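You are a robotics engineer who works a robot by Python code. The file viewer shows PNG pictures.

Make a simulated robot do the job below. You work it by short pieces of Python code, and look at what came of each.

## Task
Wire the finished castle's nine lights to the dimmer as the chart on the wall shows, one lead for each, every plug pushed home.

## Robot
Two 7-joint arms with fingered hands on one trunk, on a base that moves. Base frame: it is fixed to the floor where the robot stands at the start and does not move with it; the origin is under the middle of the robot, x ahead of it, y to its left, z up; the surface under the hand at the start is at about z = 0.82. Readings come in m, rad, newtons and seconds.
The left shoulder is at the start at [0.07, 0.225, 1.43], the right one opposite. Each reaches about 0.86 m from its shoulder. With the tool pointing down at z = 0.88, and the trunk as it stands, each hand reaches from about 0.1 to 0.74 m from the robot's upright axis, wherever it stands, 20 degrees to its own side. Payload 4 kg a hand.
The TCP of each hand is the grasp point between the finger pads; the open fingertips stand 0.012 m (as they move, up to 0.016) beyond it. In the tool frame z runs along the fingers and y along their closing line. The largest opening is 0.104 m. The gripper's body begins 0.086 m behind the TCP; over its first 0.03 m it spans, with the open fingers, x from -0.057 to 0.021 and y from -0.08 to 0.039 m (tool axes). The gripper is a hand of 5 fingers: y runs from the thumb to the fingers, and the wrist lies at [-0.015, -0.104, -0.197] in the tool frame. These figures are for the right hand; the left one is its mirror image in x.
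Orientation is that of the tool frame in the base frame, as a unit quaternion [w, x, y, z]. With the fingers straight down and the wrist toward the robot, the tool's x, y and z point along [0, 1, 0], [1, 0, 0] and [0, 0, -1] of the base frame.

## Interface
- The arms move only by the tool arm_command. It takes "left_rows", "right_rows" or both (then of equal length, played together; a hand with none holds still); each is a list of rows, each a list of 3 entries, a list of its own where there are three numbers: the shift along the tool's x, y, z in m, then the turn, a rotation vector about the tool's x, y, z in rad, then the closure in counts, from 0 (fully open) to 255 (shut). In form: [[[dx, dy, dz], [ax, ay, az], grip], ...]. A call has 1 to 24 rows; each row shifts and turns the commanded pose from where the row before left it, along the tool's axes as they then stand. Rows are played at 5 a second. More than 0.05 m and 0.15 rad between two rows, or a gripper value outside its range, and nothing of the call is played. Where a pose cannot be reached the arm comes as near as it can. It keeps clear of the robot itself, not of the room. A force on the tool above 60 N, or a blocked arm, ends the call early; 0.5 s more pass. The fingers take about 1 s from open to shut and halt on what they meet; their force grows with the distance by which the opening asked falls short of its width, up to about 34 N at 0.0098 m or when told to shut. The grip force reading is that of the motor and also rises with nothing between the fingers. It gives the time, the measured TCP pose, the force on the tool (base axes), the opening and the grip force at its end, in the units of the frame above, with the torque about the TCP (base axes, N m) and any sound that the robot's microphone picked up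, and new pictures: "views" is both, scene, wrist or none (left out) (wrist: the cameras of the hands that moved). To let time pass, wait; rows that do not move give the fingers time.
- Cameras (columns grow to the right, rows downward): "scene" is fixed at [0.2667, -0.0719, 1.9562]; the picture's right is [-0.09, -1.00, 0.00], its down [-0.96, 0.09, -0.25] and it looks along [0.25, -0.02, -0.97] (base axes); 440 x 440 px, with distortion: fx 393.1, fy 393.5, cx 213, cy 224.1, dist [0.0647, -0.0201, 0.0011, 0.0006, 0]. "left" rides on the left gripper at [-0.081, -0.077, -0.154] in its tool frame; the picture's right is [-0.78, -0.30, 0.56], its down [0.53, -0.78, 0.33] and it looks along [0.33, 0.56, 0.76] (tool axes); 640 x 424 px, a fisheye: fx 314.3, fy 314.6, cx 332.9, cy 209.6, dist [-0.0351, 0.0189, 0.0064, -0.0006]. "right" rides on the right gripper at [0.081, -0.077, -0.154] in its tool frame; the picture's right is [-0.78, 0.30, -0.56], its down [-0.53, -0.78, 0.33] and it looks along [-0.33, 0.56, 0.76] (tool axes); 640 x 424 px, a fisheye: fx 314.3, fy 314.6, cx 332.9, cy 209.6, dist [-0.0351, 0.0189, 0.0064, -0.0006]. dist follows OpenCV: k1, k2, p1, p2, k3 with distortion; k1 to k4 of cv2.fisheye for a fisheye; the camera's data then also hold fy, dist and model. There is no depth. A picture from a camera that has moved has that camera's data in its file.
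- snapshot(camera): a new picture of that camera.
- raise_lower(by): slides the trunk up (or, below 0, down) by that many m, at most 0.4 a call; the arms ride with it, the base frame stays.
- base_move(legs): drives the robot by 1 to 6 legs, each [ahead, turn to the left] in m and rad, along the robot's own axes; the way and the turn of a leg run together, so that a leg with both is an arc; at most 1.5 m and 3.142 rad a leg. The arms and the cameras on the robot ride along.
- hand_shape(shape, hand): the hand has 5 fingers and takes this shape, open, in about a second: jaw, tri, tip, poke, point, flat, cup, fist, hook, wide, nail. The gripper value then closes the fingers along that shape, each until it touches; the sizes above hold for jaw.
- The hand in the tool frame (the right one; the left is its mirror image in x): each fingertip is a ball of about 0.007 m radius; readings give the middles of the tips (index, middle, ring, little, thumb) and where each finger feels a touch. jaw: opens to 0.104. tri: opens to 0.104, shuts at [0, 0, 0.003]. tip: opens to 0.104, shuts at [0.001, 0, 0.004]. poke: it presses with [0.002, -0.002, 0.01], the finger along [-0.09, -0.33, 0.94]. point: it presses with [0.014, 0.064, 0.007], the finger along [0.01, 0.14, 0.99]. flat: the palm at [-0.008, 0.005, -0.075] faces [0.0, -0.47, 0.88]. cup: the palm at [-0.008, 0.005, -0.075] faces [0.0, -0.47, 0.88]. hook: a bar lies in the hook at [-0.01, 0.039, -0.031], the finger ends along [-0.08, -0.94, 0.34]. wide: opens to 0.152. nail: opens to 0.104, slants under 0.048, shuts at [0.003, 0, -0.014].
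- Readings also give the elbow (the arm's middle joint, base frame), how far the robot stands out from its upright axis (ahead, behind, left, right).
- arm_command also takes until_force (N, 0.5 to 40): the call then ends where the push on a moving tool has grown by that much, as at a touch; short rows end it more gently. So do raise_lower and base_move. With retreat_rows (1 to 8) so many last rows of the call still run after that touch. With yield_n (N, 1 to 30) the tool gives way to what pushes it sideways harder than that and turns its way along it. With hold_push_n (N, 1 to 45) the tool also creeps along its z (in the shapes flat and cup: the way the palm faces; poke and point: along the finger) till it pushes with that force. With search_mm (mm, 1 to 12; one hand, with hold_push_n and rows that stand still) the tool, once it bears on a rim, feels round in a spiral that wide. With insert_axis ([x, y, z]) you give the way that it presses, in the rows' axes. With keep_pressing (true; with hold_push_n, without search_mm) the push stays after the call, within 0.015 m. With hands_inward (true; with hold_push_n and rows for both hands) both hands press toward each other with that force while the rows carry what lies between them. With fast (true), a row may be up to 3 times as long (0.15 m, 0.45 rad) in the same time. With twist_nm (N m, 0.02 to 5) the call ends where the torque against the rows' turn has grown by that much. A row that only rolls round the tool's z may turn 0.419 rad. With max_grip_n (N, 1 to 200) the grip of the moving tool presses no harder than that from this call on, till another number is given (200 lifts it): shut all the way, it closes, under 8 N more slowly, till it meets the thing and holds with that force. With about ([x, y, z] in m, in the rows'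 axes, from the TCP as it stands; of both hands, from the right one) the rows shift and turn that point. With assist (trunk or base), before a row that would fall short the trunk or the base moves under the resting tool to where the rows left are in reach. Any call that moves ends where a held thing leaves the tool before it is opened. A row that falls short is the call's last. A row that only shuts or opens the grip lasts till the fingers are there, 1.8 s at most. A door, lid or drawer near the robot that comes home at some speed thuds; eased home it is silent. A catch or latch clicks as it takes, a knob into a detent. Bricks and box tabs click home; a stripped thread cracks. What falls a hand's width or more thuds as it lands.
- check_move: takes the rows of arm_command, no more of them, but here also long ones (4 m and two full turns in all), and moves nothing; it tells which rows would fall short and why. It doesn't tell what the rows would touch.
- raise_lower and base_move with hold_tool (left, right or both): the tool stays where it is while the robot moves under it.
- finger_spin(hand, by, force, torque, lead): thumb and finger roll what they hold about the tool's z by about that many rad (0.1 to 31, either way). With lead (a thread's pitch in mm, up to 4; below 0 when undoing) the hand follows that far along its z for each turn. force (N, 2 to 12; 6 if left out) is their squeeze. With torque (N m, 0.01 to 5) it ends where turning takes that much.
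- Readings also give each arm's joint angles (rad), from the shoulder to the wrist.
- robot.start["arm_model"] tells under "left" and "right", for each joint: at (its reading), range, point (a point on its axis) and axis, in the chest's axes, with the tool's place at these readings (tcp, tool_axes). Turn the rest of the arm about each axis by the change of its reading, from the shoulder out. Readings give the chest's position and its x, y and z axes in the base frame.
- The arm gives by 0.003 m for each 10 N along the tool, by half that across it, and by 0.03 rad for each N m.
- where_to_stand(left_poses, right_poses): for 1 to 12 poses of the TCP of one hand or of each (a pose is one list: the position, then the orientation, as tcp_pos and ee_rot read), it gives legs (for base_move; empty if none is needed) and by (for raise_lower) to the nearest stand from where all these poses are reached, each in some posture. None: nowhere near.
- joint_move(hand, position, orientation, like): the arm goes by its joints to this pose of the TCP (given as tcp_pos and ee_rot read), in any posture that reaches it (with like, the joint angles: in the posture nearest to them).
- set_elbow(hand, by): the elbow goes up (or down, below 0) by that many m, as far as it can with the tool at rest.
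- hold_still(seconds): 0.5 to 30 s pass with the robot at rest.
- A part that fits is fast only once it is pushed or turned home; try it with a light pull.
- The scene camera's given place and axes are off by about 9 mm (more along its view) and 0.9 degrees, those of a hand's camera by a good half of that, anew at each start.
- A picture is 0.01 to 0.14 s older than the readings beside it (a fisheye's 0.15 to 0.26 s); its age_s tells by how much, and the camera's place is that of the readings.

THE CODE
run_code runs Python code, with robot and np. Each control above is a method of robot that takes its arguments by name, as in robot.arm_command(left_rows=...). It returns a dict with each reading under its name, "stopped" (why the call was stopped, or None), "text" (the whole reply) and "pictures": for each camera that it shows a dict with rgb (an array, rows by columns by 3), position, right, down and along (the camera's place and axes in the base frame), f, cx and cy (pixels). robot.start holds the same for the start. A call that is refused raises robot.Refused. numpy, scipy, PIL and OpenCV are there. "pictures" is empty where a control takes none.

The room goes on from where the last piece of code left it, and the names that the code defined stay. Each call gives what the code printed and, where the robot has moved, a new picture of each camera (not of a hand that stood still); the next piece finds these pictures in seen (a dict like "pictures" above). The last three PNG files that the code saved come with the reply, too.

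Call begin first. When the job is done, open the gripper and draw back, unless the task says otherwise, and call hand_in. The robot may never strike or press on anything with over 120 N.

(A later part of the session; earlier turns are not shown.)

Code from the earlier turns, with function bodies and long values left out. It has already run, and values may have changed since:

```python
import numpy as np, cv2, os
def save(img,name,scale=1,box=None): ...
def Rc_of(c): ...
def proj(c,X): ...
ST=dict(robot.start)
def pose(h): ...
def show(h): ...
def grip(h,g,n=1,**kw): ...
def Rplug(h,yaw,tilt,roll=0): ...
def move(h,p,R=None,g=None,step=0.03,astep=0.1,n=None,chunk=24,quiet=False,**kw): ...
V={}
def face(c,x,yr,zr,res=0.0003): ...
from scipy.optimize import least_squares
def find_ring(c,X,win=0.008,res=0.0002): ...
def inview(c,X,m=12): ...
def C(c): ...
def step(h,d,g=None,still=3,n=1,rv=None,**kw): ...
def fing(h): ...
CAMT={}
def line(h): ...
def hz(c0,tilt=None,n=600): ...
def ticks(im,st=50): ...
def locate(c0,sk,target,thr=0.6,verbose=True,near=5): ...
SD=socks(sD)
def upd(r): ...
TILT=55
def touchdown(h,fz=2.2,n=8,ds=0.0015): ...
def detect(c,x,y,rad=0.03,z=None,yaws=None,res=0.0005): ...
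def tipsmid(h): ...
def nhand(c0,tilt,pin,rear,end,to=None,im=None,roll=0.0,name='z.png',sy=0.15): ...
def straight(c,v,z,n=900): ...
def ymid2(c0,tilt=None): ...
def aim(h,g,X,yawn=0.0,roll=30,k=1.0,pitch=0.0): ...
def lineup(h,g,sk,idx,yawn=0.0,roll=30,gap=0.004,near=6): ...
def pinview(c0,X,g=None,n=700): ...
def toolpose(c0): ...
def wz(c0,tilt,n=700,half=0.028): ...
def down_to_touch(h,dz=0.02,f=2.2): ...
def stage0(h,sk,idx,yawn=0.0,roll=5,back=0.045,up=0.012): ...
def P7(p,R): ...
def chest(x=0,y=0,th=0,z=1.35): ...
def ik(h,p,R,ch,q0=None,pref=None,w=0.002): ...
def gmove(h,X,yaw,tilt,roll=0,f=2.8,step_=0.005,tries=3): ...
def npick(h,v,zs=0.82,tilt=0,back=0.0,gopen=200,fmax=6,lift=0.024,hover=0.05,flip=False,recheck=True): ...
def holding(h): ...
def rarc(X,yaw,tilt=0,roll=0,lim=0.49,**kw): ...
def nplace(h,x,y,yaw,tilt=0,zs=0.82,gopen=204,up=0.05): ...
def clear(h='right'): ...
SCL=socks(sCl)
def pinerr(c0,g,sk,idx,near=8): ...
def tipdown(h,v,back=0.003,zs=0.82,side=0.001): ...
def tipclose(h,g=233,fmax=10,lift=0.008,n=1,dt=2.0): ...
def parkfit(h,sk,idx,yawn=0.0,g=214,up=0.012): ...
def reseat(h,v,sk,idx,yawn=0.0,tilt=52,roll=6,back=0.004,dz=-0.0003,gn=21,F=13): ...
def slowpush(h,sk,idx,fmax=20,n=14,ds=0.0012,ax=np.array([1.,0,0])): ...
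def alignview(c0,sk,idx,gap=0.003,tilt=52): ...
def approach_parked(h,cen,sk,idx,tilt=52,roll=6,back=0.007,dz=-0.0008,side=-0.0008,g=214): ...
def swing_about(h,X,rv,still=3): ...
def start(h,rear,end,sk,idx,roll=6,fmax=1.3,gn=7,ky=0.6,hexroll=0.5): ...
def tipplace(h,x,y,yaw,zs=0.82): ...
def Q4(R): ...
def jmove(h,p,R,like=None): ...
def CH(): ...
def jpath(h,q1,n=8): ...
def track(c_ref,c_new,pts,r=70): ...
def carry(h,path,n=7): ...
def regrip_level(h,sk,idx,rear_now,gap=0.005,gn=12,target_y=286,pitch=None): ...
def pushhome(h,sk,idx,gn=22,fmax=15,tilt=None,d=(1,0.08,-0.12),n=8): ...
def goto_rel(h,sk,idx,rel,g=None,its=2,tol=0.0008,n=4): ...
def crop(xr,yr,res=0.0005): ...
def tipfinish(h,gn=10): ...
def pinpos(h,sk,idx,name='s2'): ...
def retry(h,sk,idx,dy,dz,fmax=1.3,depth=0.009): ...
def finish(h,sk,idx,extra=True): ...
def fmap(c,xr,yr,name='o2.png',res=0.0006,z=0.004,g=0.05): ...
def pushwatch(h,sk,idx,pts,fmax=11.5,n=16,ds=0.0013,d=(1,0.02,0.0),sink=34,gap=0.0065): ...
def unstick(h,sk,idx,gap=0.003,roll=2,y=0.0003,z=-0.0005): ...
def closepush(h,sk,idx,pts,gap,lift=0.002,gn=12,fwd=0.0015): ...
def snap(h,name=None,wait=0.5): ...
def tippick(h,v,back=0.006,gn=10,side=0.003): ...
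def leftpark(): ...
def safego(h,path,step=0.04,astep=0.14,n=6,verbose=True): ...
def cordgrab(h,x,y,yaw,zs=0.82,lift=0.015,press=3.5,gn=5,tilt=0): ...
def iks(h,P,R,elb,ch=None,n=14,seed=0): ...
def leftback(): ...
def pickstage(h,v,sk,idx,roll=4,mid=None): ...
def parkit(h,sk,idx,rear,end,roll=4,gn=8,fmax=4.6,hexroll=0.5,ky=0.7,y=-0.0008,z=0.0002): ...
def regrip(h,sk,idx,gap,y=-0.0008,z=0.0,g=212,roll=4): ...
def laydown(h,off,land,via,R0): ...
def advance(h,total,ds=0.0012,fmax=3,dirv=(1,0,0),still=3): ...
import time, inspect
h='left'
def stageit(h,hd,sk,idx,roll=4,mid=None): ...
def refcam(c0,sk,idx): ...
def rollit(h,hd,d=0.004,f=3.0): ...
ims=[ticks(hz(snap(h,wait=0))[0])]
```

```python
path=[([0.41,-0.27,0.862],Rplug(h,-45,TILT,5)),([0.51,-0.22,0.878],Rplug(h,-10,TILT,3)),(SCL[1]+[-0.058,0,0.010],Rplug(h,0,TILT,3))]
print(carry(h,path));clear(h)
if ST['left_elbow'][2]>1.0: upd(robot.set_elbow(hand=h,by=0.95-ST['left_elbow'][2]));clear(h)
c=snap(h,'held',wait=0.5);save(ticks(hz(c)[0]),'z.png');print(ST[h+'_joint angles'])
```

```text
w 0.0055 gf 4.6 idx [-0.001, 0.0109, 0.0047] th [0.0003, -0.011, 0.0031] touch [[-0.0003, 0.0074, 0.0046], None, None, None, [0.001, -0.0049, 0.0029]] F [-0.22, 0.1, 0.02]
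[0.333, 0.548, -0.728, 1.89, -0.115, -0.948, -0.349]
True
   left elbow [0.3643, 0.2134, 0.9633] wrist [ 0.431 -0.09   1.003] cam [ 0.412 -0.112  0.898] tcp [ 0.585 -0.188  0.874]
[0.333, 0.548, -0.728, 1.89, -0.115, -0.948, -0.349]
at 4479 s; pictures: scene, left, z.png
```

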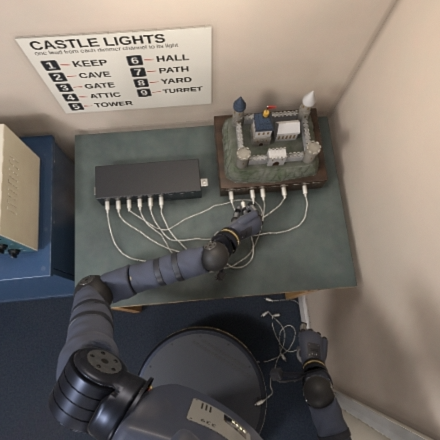

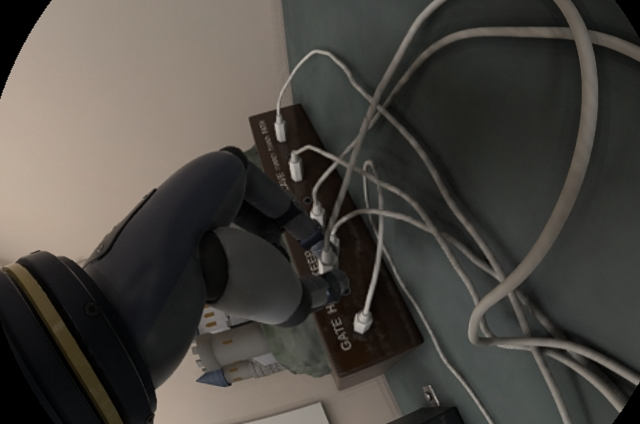

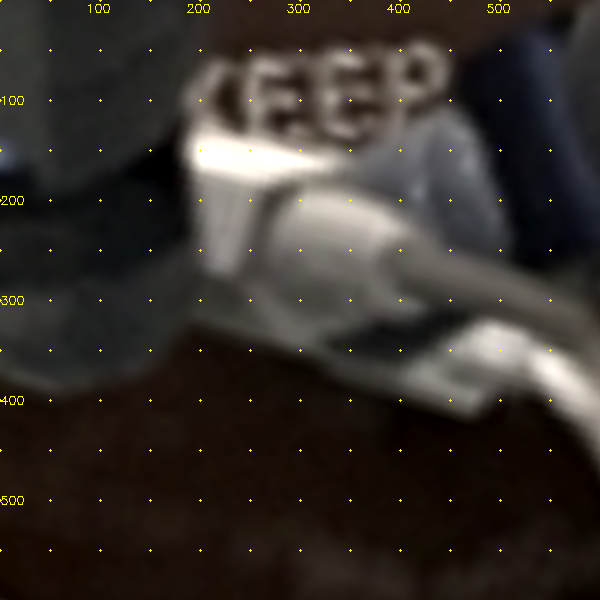

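```python
rear,end=(322,250),(405,265)
res=start(h,rear,end,SCL,1,roll=3,gn=11,hexroll=0.4,ky=0.7);q,c=pinpos(h,SCL,1);print(res,(q*1000).round(1));fing(h)
save(alignview(c,SCL,1,0.0065,TILT),'n.png')
```

```text
track [(-2, 3, 0.99), (-3, 1, 0.99)]
centre [ 5.5  0.  -0.3] yaw,pitch [ 0.6 -1.7] pin [26.8  0.3 -0.9] axis above tips 2.5, centre ahead of tips 3.0
no rings
  track [(1, -3, 0.98), (0, -4, 0.98)]
  err mm [ 2.3 -0.5  0.4]
  p [ 0.6132 -0.1886  0.8618] F [-0.14, -0.1, -0.39] T [0.02, 0.02, -0.03] w 0.0063 gf 4.8 
  p [ 0.6151 -0.1885  0.8624] F [-1.27, 0.03, -0.2] T [-0.03, 0.02, 0.02] w 0.0063 gf 4.9 
  p [ 0.6148 -0.1886  0.8617] F [-1.62, -0.54, -0.34] T [0.0, 0.05, -0.01] w 0.0072 gf 5.0 
no rings
force pin past first touch (mm) [ 0.7 -0.9  1.2]
no rings
  ideal rear,end [[247.0, 271.0], [321.0, 285.0]] TCP-socket [-26.1  -2.2   1.4]
no rings
force [ 0.8 -1.9  1.1]
  w 0.0072 gf 5.0 idx [-0.0004, 0.0103, 0.0037] th [-0.0002, -0.0119, 0.0015] touch [[-0.001, 0.007, 0.0036], None, None, None, [0.0013, -0.0043, 0.0015]] F [-1.62, -0.54, -0.34]
no rings
  ideal rear,end [[272.0, 274.0], [349.0, 289.0]] TCP-socket [-26.   -2.2   1.3]
at 4492 s; pictures: scene, left, f.png, z.png, n.png
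```

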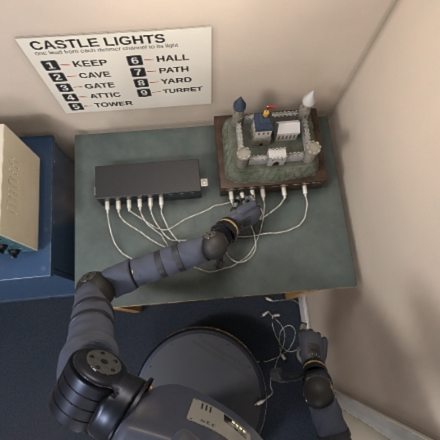

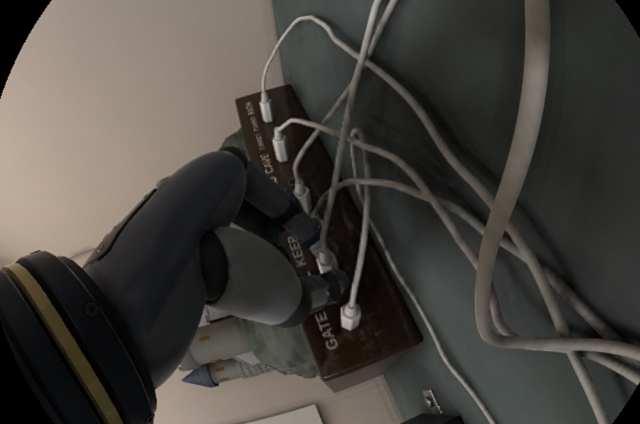

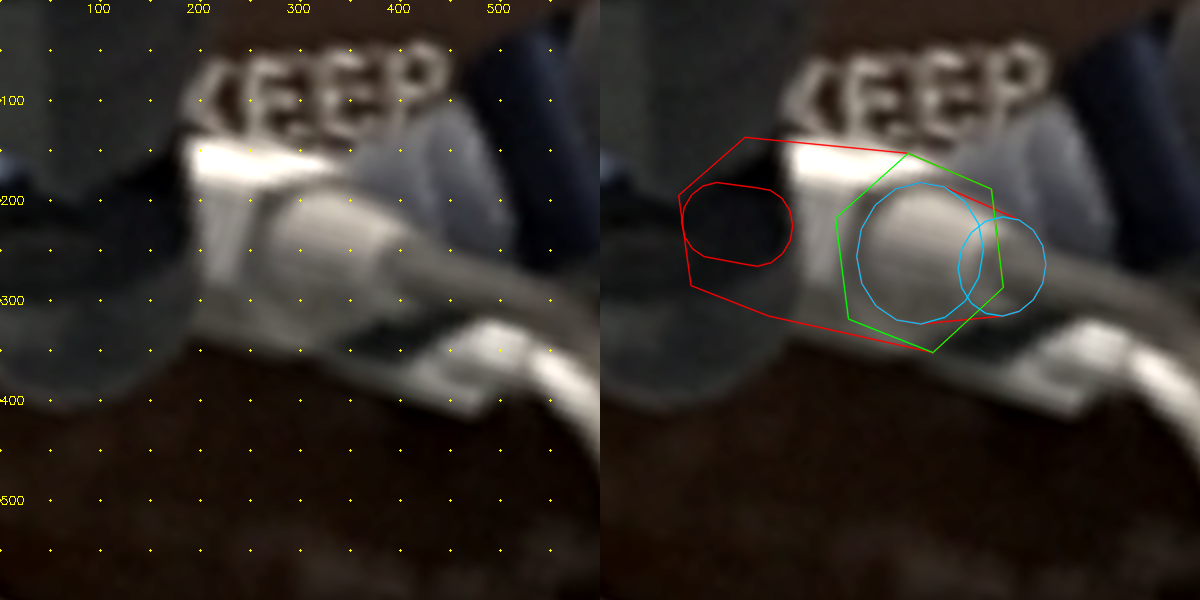

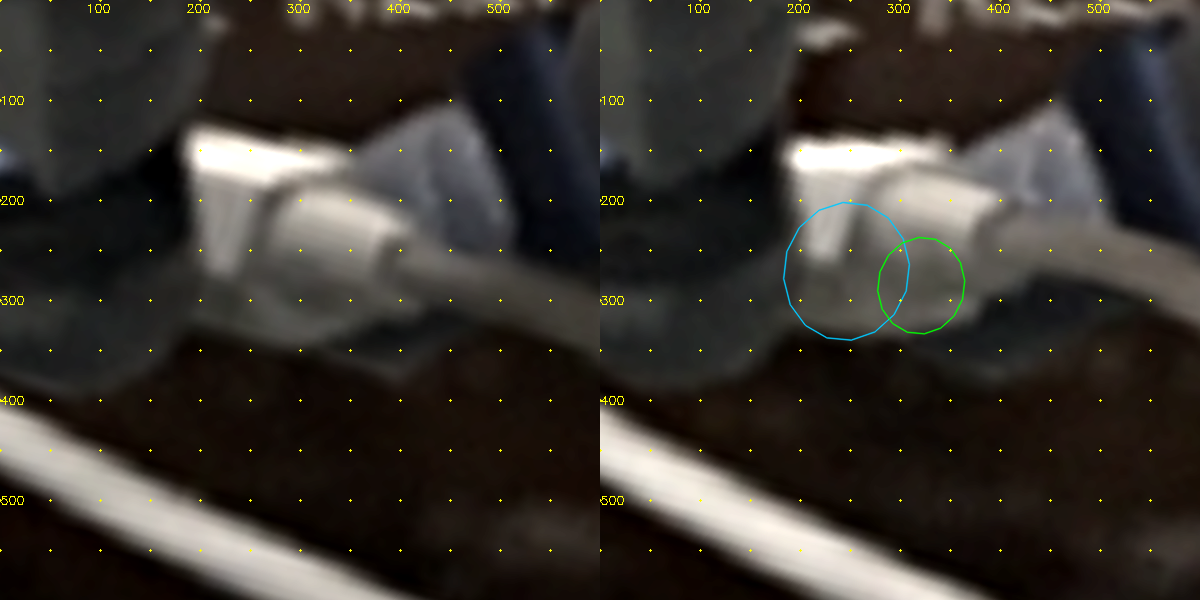

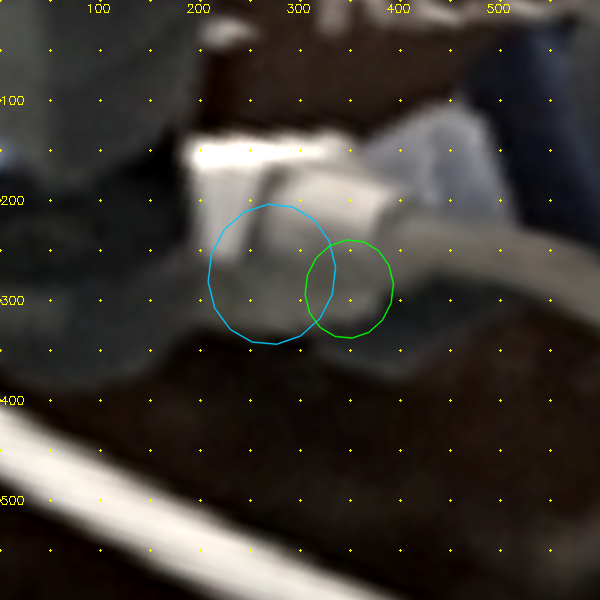

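```python
step(h,[-0.0003,0.0003,-0.002],n=2,still=2);line(h)
ims=[alignview(snap(h,wait=0),SCL,1,0.0085,TILT)]
for i in range(4):
    step(h,[0.001,0,0],still=2);line(h)
    if ST[h+'_mean force'][0]<-2.6: break
ims.append(alignview(snap(h,wait=0),SCL,1,0.0065,TILT));save(np.hstack(ims),'n.png');fing(h)
```

```text
p [ 0.6156 -0.1877  0.8603] F [-1.89, -0.77, 0.0] T [0.01, -0.01, -0.02] w 0.0072 gf 4.9 
no rings
  ideal rear,end [[329.0, 216.0], [411.0, 228.0]] TCP-socket [-24.4   0.   -2.2]
  p [ 0.616  -0.188   0.8603] F [-1.97, -0.54, 0.19] T [0.0, 0.02, -0.03] w 0.0069 gf 5.5 
  p [ 0.6172 -0.1902  0.86  ] F [-2.82, 0.07, -0.16] T [-0.01, 0.0, -0.03] w 0.0074 gf 10.5 
no rings
  ideal rear,end [[297.0, 208.0], [377.0, 219.0]] TCP-socket [-22.9  -1.8  -2.9]
  w 0.0074 gf 10.5 idx [-0.001, 0.0097, 0.0045] th [-0.0001, -0.0105, 0.0023] touch [[0.0001, 0.0077, 0.0028], None, None, None, [0.0002, -0.0046, 0.002]] F [-2.82, 0.07, -0.16]
at 4499 s; pictures: scene, n.png
```

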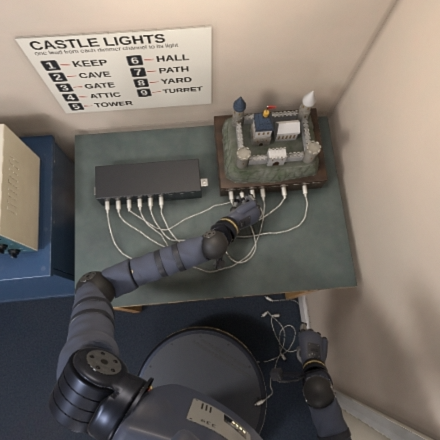

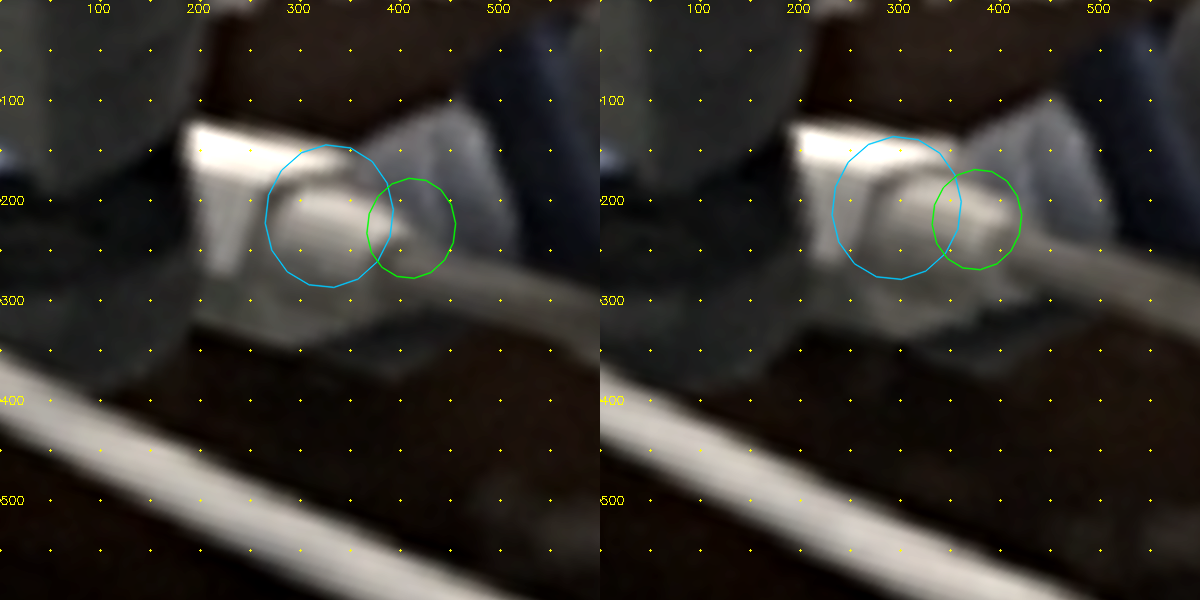

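```python
RES=0.0002
def refimg(c0,sk,idx,yr):
    c=refcam(c0,sk,idx);return face(c,sk[0][0],yr,(0.845,0.895),res=RES)
YR={'C':(-0.44,-0.12),'D':(-0.08,0.24)}
ims=[refimg(V[k],SCL,3,YR['C']) for k in ('K1','K2')]
cand=[k for k in V if V[k].get('hand')=='left' and 'tcp' in V[k] and V[k]['tcp'][0]>0.5 and V[k]['tcp'][1]>-0.1]
print([(k,np.round(V[k]['tcp'],2).tolist()) for k in cand])
ims.append(face(C(V['s2']),0.6405,YR['C'],(0.845,0.895),res=RES))
save(np.vstack([np.clip(255*(i/255.)**0.7,0,255).astype(np.uint8) for i in ims]),'o.png')
```

```text
rings [(2, 0.85), (3, 0.78), (5, 0.79), (6, 0.82), (7, 0.69)] shift [0.2359 0.214  0.9258] res 0.6
  rings [(3, 0.72), (7, 0.73), (8, 0.66), (9, 0.77)] shift [-0.2987  0.727   0.4729] res 1.6
[('H1', [0.56, 0.1, 0.98]), ('L7', [0.52, 0.17, 0.93]), ('L8', [0.57, 0.22, 0.93]), ('L9', [0.55, 0.1, 0.92]), ('L10', [0.6, 0.16, 0.95]), ('L2', [0.66, 0.02, 0.94]), ('L3', [0.64, -0.03, 0.94]), ('L4', [0.6, 0.0, 0.92]), ('L5', [0.66, 0.1, 0.93]), ('A0', [0.55, 0.02, 0.92]), ('A1', [0.59, 0.17, 0.85]), ('A2', [0.6, 0.17, 0.83]), ('A3', [0.6, 0.17, 0.83]), ('A4', [0.6, 0.17, 0.84]), ('A5', [0.59, -0.05, 0.87]), ('A6', [0.61, -0.04, 0.87]), ('A7', [0.62, -0.04, 0.87]), ('T1', [0.56, 0.05, 1.0]), ('T2', [0.52, 0.2, 1.02]), ('T3', [0.52, 0.2, 1.02]), ('D0', [0.56, 0.18, 0.92]), ('D1', [0.62, 0.2, 0.85]), ('D2', [0.61, 0.2, 0.83]), ('D3', [0.61, 0.2, 0.84]), ('D4', [0.6, 0.2, 0.84]), ('D5', [0.6, 0.2, 0.87]), ('D6', [0.62, 0.2, 0.87]), ('D7', [0.62, 0.2, 0.86]), ('D8', [0.62, 0.2, 0.87]), ('D9', [0.6, 0.26, 0.93]), ('D10', [0.62, 0.2, 0.87]), ('D11', [0.62, 0.2, 0.86]), ('D12', [0.63, 0.2, 0.86]), ('D13', [0.62, 0.17, 0.92]), ('C0', [0.56, 0.13, 0.92]), ('C1', [0.57, 0.13, 0.92]), ('C2', [0.57, 0.13, 0.92]), ('C9', [0.61, 0.13, 0.92]), ('s9',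 [0.59, 0.05, 0.91])]
at 4499 s; pictures: o.png
```

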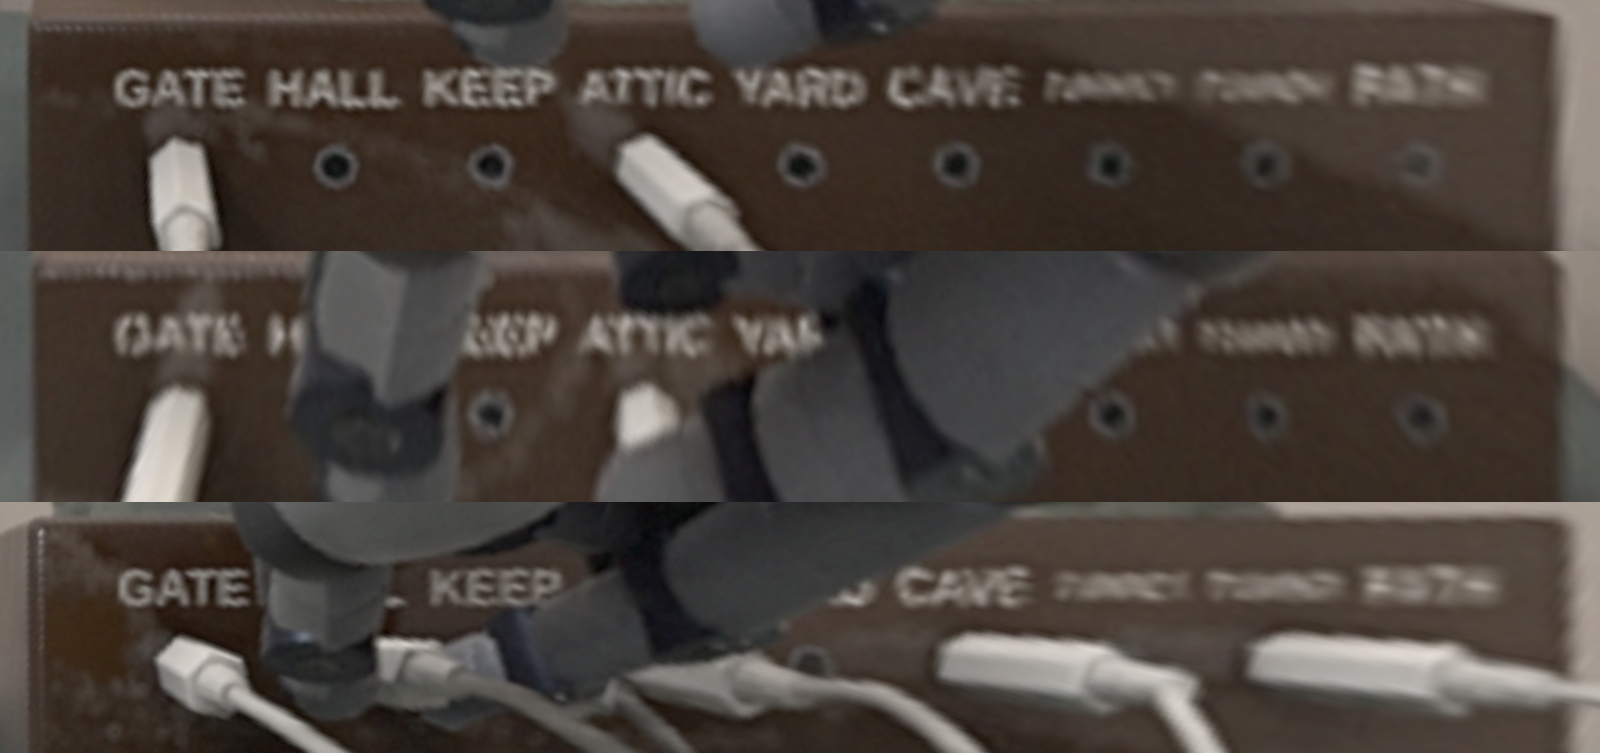

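```python
REF={'C':ims[0].astype(np.float32).mean(2)}
locate0=locate if 'locate0' not in globals() else locate0
dd=[]
for k in ('L9','A0','C0','L7'):
    c0=V[k];p,R=locate0(c0,SD,4,near=8);c=dict(C(c0));R0=Rc_of(c0)@CAMT['left'][1].T;p0=np.array(c0['position'])-R0@CAMT['left'][0];c['position']=c['position']+(p-p0)
    dd.append(face(c,SD[4][0],YR['D'],(0.845,0.895),res=RES))
save(np.vstack([np.clip(255*(i/255.)**0.7,0,255).astype(np.uint8) for i in dd]),'o.png')
PATCH={'C':[(X[1],0.8772,0.013,0.0052) for X in SCL]}
def labelobs(c,key,xf):
    cur=face(c,xf,YR[key],(0.845,0.895),res=RES).astype(np.float32).mean(2);ob=[];S=20
    for j,(y,z,hw,hh) in enumerate(PATCH[key]):
        X=np.array([xf,y,z])
        if not inview(c,X): continue
        u=int(round((YR[key][1]-y)/RES));w=int(round((0.895-z)/RES));a=int(hw/RES);b=int(hh/RES)
        t=REF[key][w-b:w+b,u-a:u+a];s=cur[w-b-S:w+b+S,u-a-S:u+a+S]
        if s.shape!=(2*b+2*S,2*a+2*S): continue
        m=cv2.matchTemplate(s,t,cv2.TM_CCOEFF_NORMED);k=np.unravel_index(m.argmax(),m.shape)
        if m[k]>0.72 and 0<k[0]<2*S and 0<k[1]<2*S:
            ob.append((X,proj(c,X+[0,-(k[1]-S)*RES,-(k[0]-S)*RES])[0],float(m[k]),'L%d'%(j+1)))
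    return ob
def locate(c0,sk,target,thr=0.6,verbose=True,near=5):
    h=c0['hand'];c=C(c0);ob=[];key='C' if sk is SCL else 'D'
    for i,X in enumerate(sk):
        if abs(i-target)>near or not inview(c,X): continue
        Y,px,sc=find_ring(c,X,0.005)
        if sc>thr: ob.append((X,px,sc,'R%d'%(i+1)))
    if key in PATCH: ob+=labelobs(c,key,sk[4][0])
    R=Rc_of(c0)@CAMT[h][1].T;p=np.array(c0['position'])-R@CAMT[h][0]
    if not ob: print('no marks');return p,R
    wt=[1/(0.25+3*abs(o[0][1]-sk[target][1])) for o in ob]
    def res(d):
        c2=dict(c);c2['position']=c['position']+d
        return np.r_[np.concatenate([(proj(c2,o[0])[0]-o[1])*w for o,w in zip(ob,wt)]),d/0.0012]
    so=least_squares(res,np.zeros(3),loss='soft_l1',x_scale=0.001)
    if verbose: print('  marks',[(o[3],round(o[2],2)) for o in ob],'shift',so.x*1000,'res',np.abs(so.fun[:-3]).max().round(1))
    return p+so.x,R
for k in ('s1','s2'): p,R=locate(V[k],SCL,1,near=8);print(k,((p-SCL[1])*1000).round(1))
c=snap(h,wait=0);p,R=locate(c,SCL,1,near=8);save(alignview(c,SCL,1,0.0065,TILT),'z.png')
```

```text
rings [(2, 0.71), (3, 0.72), (4, 0.65)] shift [0.4436 0.1419 0.2888] res 0.3
  rings [(3, 0.79), (4, 0.79), (5, 0.85), (7, 0.82), (9, 0.82)] shift [-0.4844 -0.6495 -0.3281] res 0.9
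  rings [(3, 0.7), (4, 0.77), (5, 0.8), (6, 0.79), (7, 0.79), (8, 0.78), (9, 0.79)] shift [-0.003   0.5563  0.2672] res 1.3
  rings [(1, 0.69), (2, 0.77), (3, 0.76), (4, 0.76), (5, 0.74), (6, 0.79), (7, 0.76), (8, 0.8), (9, 0.8)] shift [-0.7982  0.2596  0.247 ] res 0.5
  marks [('L1', 0.94), ('L3', 0.9), ('L6', 0.79), ('L7', 0.9), ('L8', 0.94), ('L9', 0.93)] shift [ 0.4374 -0.2611  0.5929] res 0.4
s1 [-30.7  -1.    0.4]
  marks [('L1', 0.94), ('L3', 0.89), ('L6', 0.84), ('L7', 0.89), ('L8', 0.91), ('L9', 0.94)] shift [ 1.6068  0.4521 -0.4443] res 0.4
s2 [-24.4  -1.7   0.8]
  marks [('L1', 0.94), ('L3', 0.9), ('L6', 0.85), ('L7', 0.9), ('L8', 0.93), ('L9', 0.92)] shift [0.1651 0.0093 1.6879] res 0.5
  ideal rear,end [[306.0, 236.0], [387.0, 249.0]] TCP-socket [-22.7  -1.4  -1.2]
at 4502 s; pictures: o.png, z.png
```

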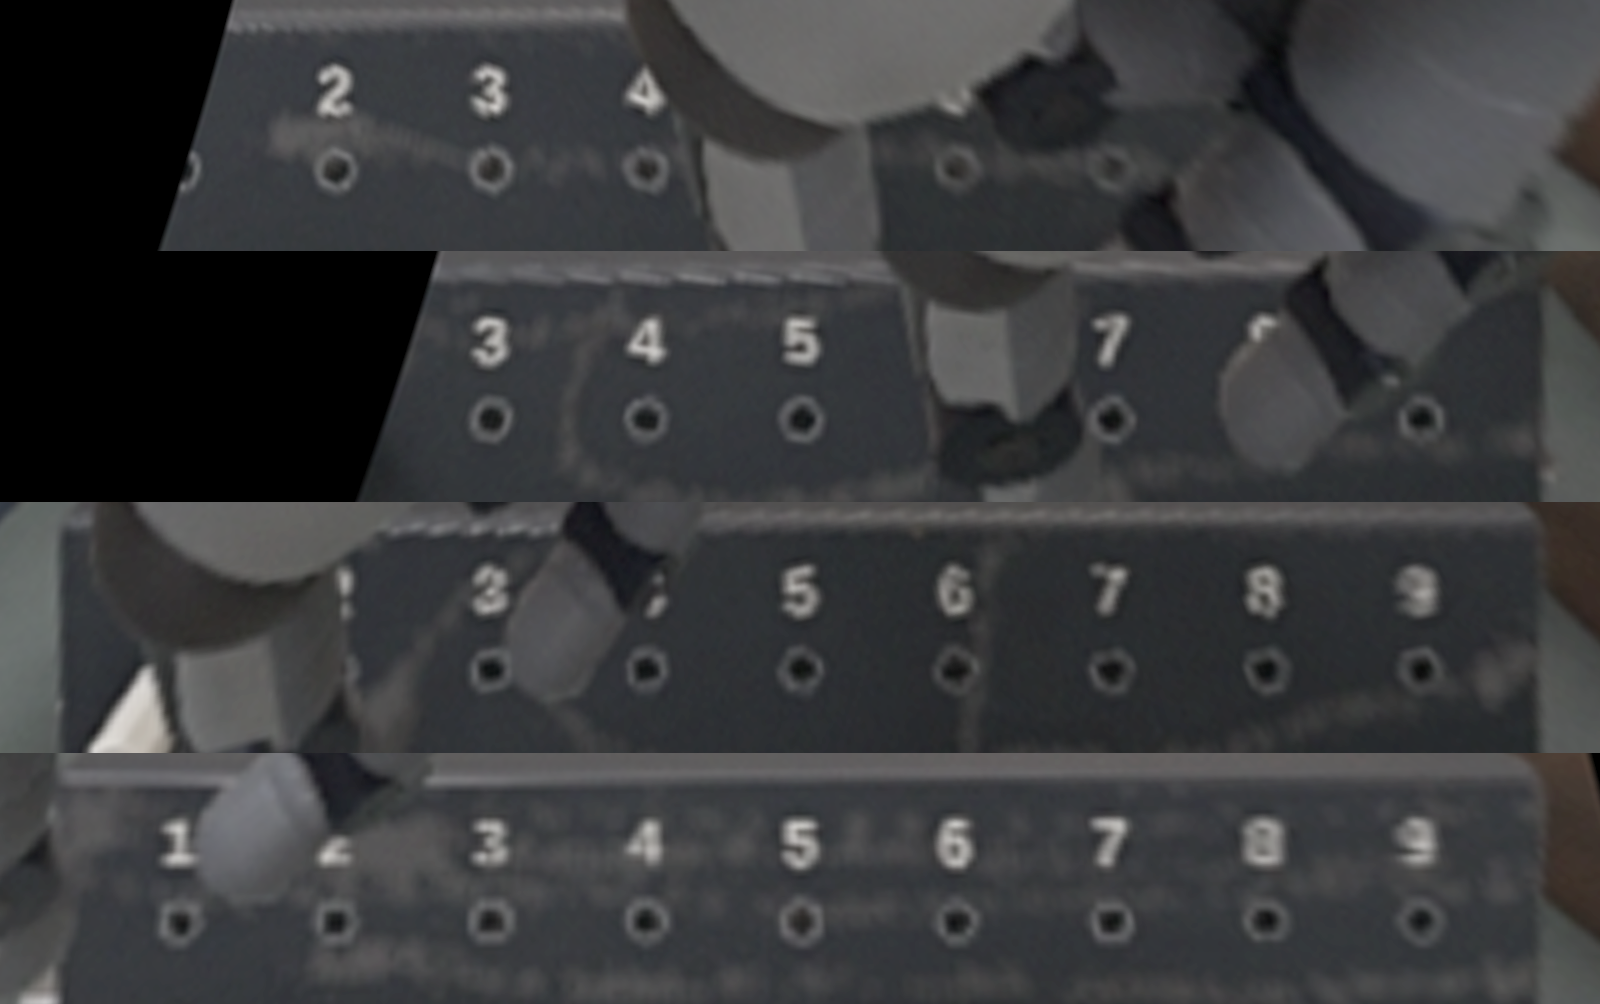

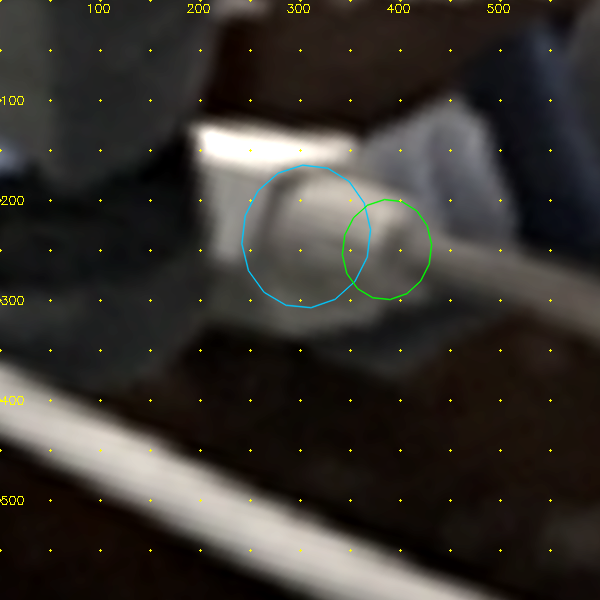

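```python
REF['D']=dd[3].astype(np.float32).mean(2);PATCH['D']=[(X[1],0.8768,0.007,0.0065) for X in SD[2:]]
ok=pushwatch(h,SCL,1,[(325,240),(408,248)],fmax=12,sink=34,d=(1,0.03,-0.03));fing(h)
if ok: finish(h,SCL,1)
```

```text
ideal rear,end [[307.0, 236.0], [387.0, 249.0]] TCP-socket [-22.6  -1.4  -1.2]
  p [ 0.6176 -0.1901  0.8602] F [-3.79, -0.07, -0.62] T [0.01, 0.04, -0.02] w 0.0073 gf 11.3 
  track [(2, 0, 0.99), (0, -1, 0.97)]
  p [ 0.619  -0.188   0.8629] F [-4.72, -0.31, -0.51] T [-0.01, 0.03, -0.03] w 0.0073 gf 11.3 
  track [(3, 0, 0.99), (1, 0, 0.96)]
  p [ 0.6193 -0.188   0.863 ] F [-5.07, -0.02, -0.71] T [0.0, 0.0, 0.01] w 0.0073 gf 10.9 
  track [(4, -1, 0.98), (3, -2, 0.96)]
  p [ 0.6199 -0.1887  0.8595] F [-6.57, 0.29, -0.65] T [0.03, 0.05, 0.05] w 0.0074 gf 11.2 
  track [(10, 2, 0.97), (13, 6, 0.94)]
  p [ 0.6202 -0.188   0.861 ] F [-8.29, 0.71, -0.58] T [0.0, 0.06, 0.03] w 0.0077 gf 11.0 
  track [(17, -2, 0.97), (20, -1, 0.94)]
  p [ 0.6204 -0.1882  0.8605] F [-9.16, 0.78, -0.72] T [0.0, 0.03, 0.02] w 0.0075 gf 11.1 
  track [(11, 3, 0.98), (16, 5, 0.97)]
  p [ 0.6205 -0.1889  0.8615] F [-9.78, 1.04, -0.66] T [-0.03, 0.01, 0.03] w 0.0073 gf 11.0 
  track [(9, 0, 0.97), (19, 0, 0.92)]
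!! heard: snap
  p [ 0.6247 -0.1887  0.8606] F [-8.08, 1.83, -0.74] T [0.01, 0.01, 0.02] w 0.0073 gf 11.0 
  ideal rear,end [[303.0, 241.0], [383.0, 255.0]] TCP-socket [-15.9  -1.7  -0.9]
snap True
  w 0.0073 gf 11.0 idx [-0.001, 0.0097, 0.0045] th [-0.0001, -0.0099, 0.0027] touch [[-0.0001, 0.0075, 0.0029], None, None, None, [0.0011, -0.0051, 0.0027]] F [-8.08, 1.83, -0.74]
  p [ 0.6249 -0.1885  0.8605] F [-8.91, 1.72, -0.77] T [-0.02, 0.03, 0.0] w 0.0073 gf 11.5 
  p [ 0.6227 -0.1877  0.8596] F [-0.75, 0.67, -0.04] T [0.01, 0.0, 0.01] w 0.0069 gf 4.4 
  p [ 0.6224 -0.1874  0.8601] F [2.89, 0.66, 0.22] T [0.01, -0.03, -0.02] w 0.0059 gf 11.2 
  p [ 0.6215 -0.1872  0.8613] F [-0.41, 0.76, 0.64] T [0.05, 0.01, -0.03] w 0.0197 gf 0.0 
left t=4527.3 p [ 0.618  -0.1884  0.8897] F [ 0.5  0.3 -0.2] w 0.0188 gf 0.1 elb [0.3851 0.209  0.9776] out [0.637, 0.27, 0.472, 0.497] stop None
pull 2.89
at 4530 s; pictures: scene, left, n.png, z.png
```

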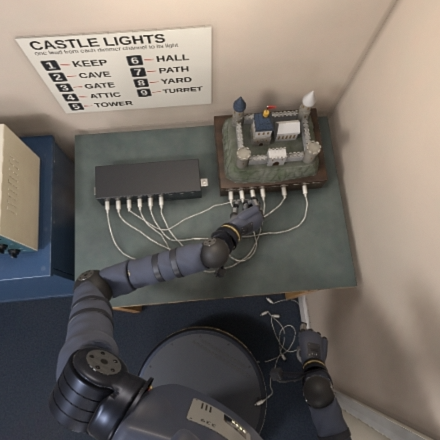

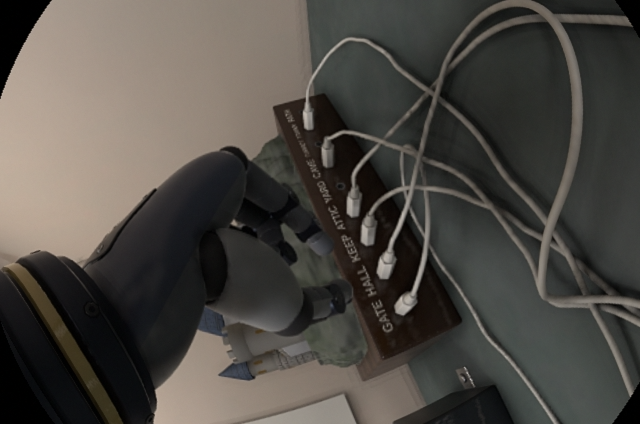

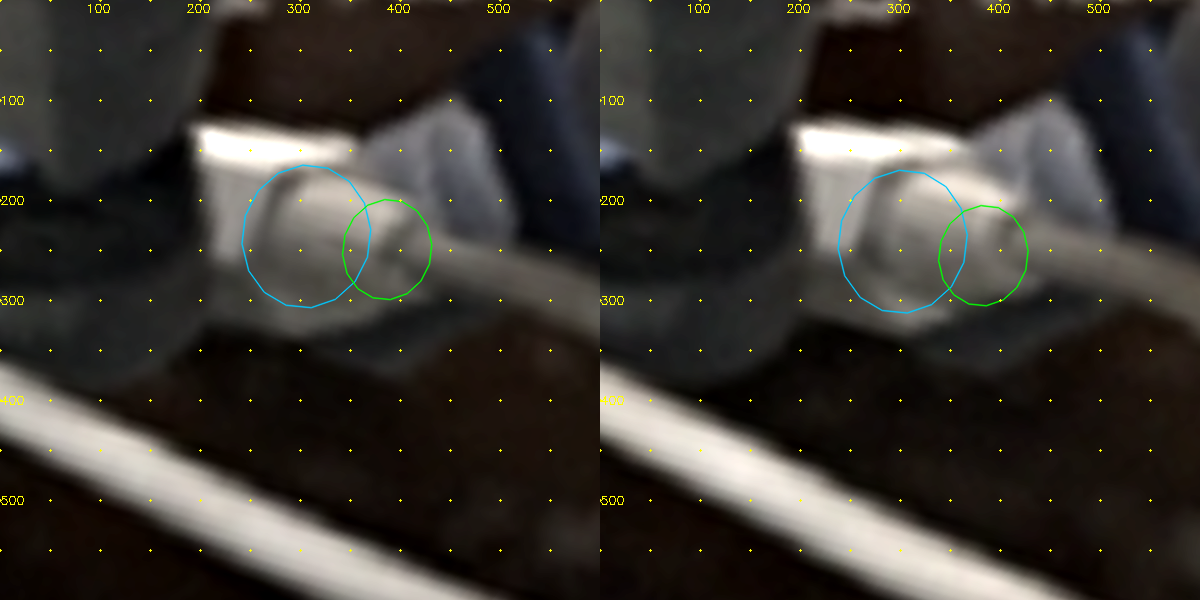

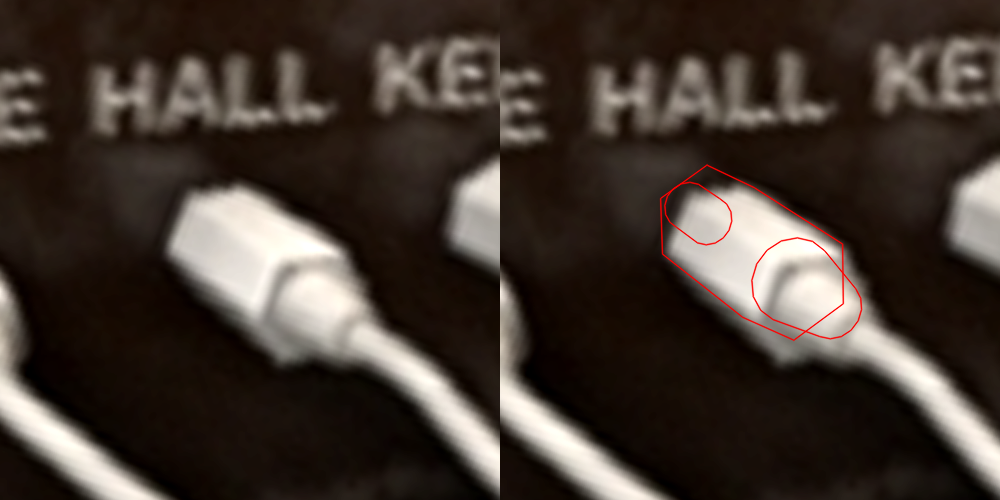

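```python
print(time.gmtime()[3:5])
move(h,pose(h)[0]+[-0.02,0,0.06],step=0.02,quiet=True)
move(h,[0.50,-0.12,0.96],Rplug(h,0,30,0),step=0.03,astep=0.12,quiet=True)
upd(robot.raise_lower(by=1.432-ST['chest position'][2]));show(h)
def leftpark():
    h='left'
    ok=safego(h,[([0.42,0.02,0.97],Rplug(h,50,0,0)),([0.33,0.15,0.92],Rplug(h,80,0,0)),([0.27,0.24,0.88],Rplug(h,95,0,0)),([0.235,0.30,0.85],Rplug(h,90,0,0)),([0.215,0.34,0.85],Rplug(h,90,0,0))],verbose=False);clear(h);return ok
print(leftpark());show('right')
c=snap('right','R_hi');fmap(c,(-0.15,0.45),(-0.55,-0.1),res=0.0007)
```

```text
(10, 9)
left t=4538.6 p [ 0.5001 -0.1207  1.1579] F [0.3 0.9 0.3] w 0.0188 gf 0.0 elb [0.3856 0.2573 1.1949] out [0.514, 0.27, 0.509, 0.497] stop None
   left elbow [-0.0752, 0.281, 1.2868] wrist [0.112 0.354 1.049] cam [0.139 0.258 1.005] tcp [0.215 0.34  0.852]
True
right t=4547.7 p [ 0.1998 -0.3253  0.934 ] F [0.3 0.6 0.2] w 0.0225 gf 0.0 elb [-0.2099 -0.363   1.1662] out [0.409, 0.299, 0.466, 0.497] stop None
at 4549 s; pictures: scene, right, left, o2.png
```

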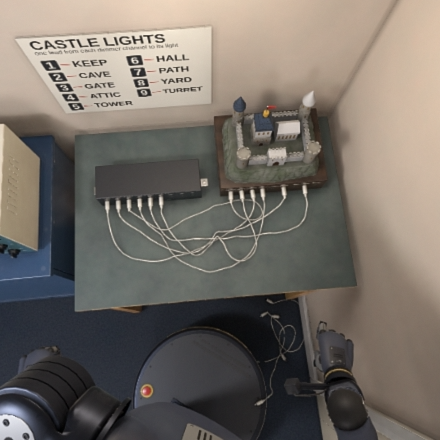

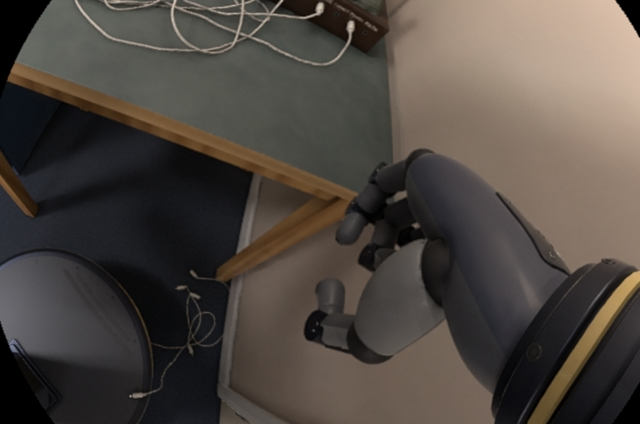

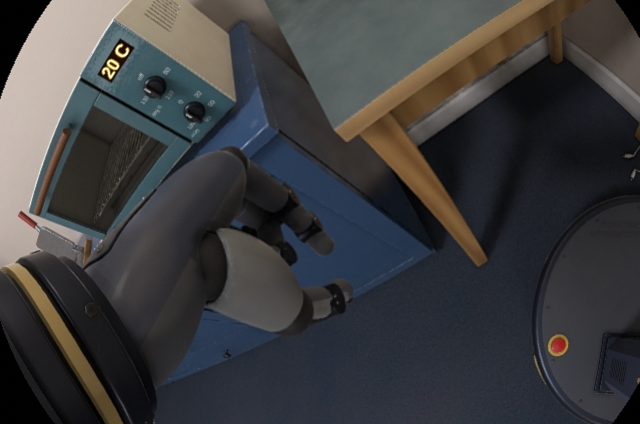

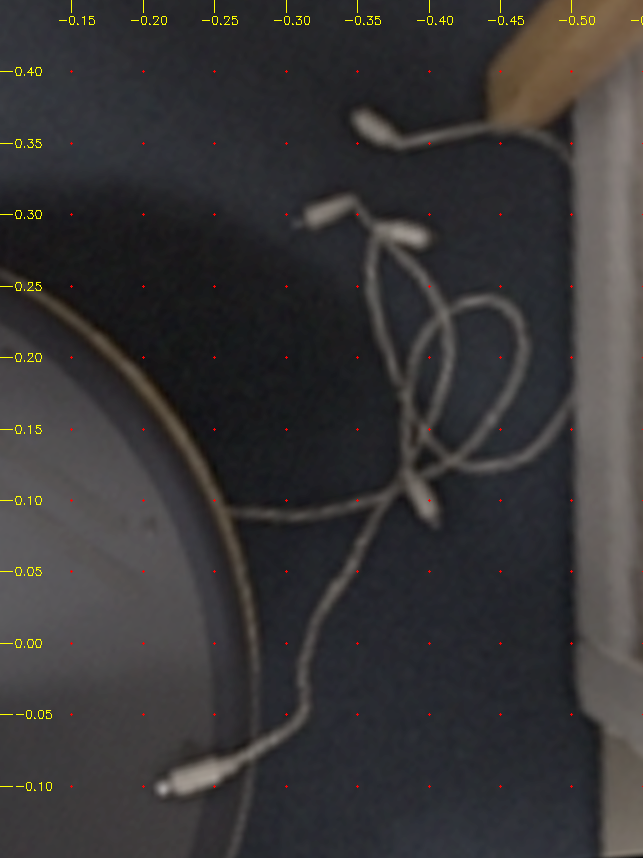

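```python
r='right'
def godown():
    rarc([0.215,-0.335,0.80],-95);rarc([0.225,-0.335,0.71],-92)
    upd(robot.raise_lower(by=-0.4));show(r);clear('left')
godown()
c=snap(r,'R1');fmap(c,(-0.05,0.42),(-0.53,-0.2),res=0.0005)
```

```text
right t=4554.9 p [ 0.2162 -0.3387  0.786 ] F [ 0.1  0.  -0.2] w 0.0225 gf 0.0 elb [-0.1567 -0.3654  1.1407] out [0.428, 0.299, 0.466, 0.468] stop None
right t=4557.2 p [ 0.2253 -0.337   0.6968] F [0.3 0.  0.5] w 0.0225 gf 0.0 elb [-0.0886 -0.3482  1.1252] out [0.434, 0.299, 0.466, 0.411] stop None
right t=4562.9 p [ 0.226  -0.3385  0.2979] F [ 0.  -0.4 -0.2] w 0.0225 gf 0.1 elb [-0.0859 -0.3467  0.7238] out [0.433, 0.3, 0.465, 0.413] stop None
   left elbow [-0.0749, 0.2815, 0.886] wrist [0.11  0.353 0.648] cam [0.137 0.257 0.605] tcp [0.214 0.339 0.451]
at 4564 s; pictures: scene, right, left, o2.png
```

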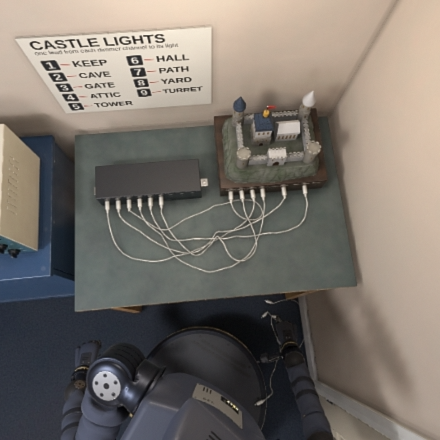

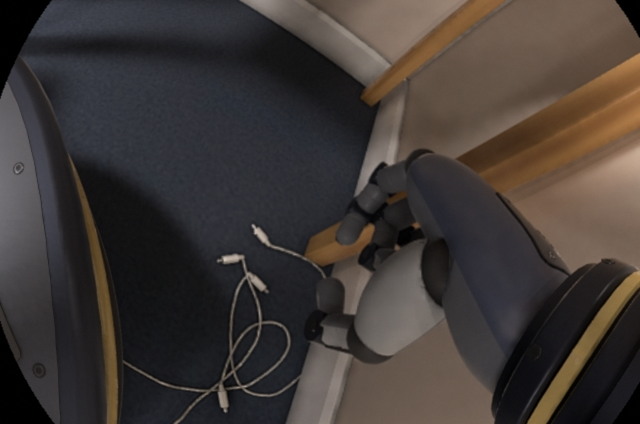

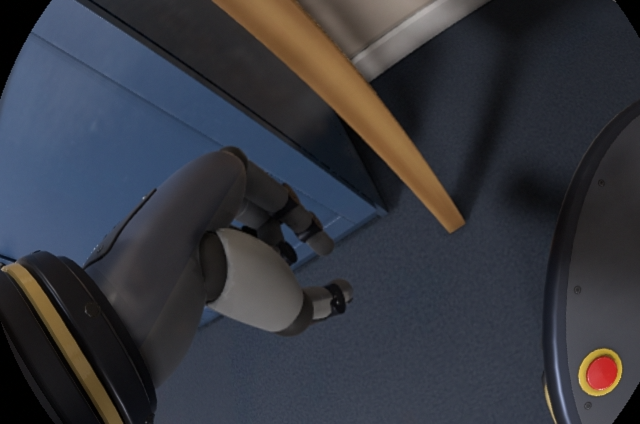

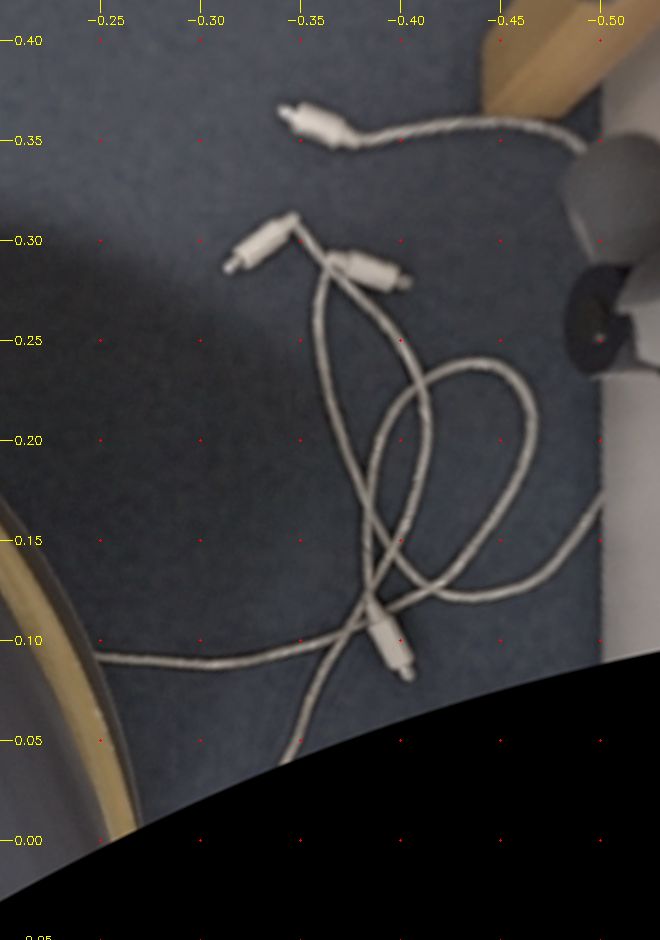

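```python
rarc([0.26,-0.34,0.40],-75)
upd(robot.raise_lower(by=-0.22));
rarc([0.295,-0.332,0.24],-55)
upd(robot.raise_lower(by=0.66-ST['chest position'][2]));show(r);clear(r);clear('left')
c=snap(r,'N1');print(detect(c,0.30,-0.332,0.025,0.0065));fmap(c,(0.22,0.40),(-0.44,-0.26),res=0.0003,z=0.0065,g=0.02)
```

```text
lowered elbow [-0.1101, -0.323, 0.7202]
right t=4570.8 p [ 0.2613 -0.3408  0.3839] F [-0.1  0.1  0. ] w 0.0225 gf 0.0 elb [-0.1077 -0.3483  0.7312] out [0.473, 0.299, 0.465, 0.428] stop None
  lowered elbow [-0.0639, -0.302, 0.4911]
right t=4577.8 p [ 0.2978 -0.333   0.2242] F [ 0.  -0.5  0. ] w 0.0225 gf 0.0 elb [-0.0639 -0.302   0.4911] out [0.503, 0.299, 0.466, 0.352] stop None
right t=4580.5 p [ 0.2972 -0.3346  0.0739] F [ 0.   0.2 -0.7] w 0.0225 gf 0.0 elb [-0.0635 -0.3019  0.3391] out [0.504, 0.3, 0.466, 0.35] stop None
   right elbow [-0.0635, -0.3019, 0.3391] wrist [ 0.221 -0.407  0.271] cam [ 0.188 -0.312  0.228] tcp [ 0.297 -0.335  0.074]
   left elbow [-0.0766, 0.2829, 0.5149] wrist [0.112 0.354 0.277] cam [0.139 0.258 0.233] tcp [0.216 0.34  0.079]
(0.905058741569519, np.float64(0.2995), np.float64(-0.3285), 120)
at 4582 s; pictures: scene, right, left, o2.png
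```

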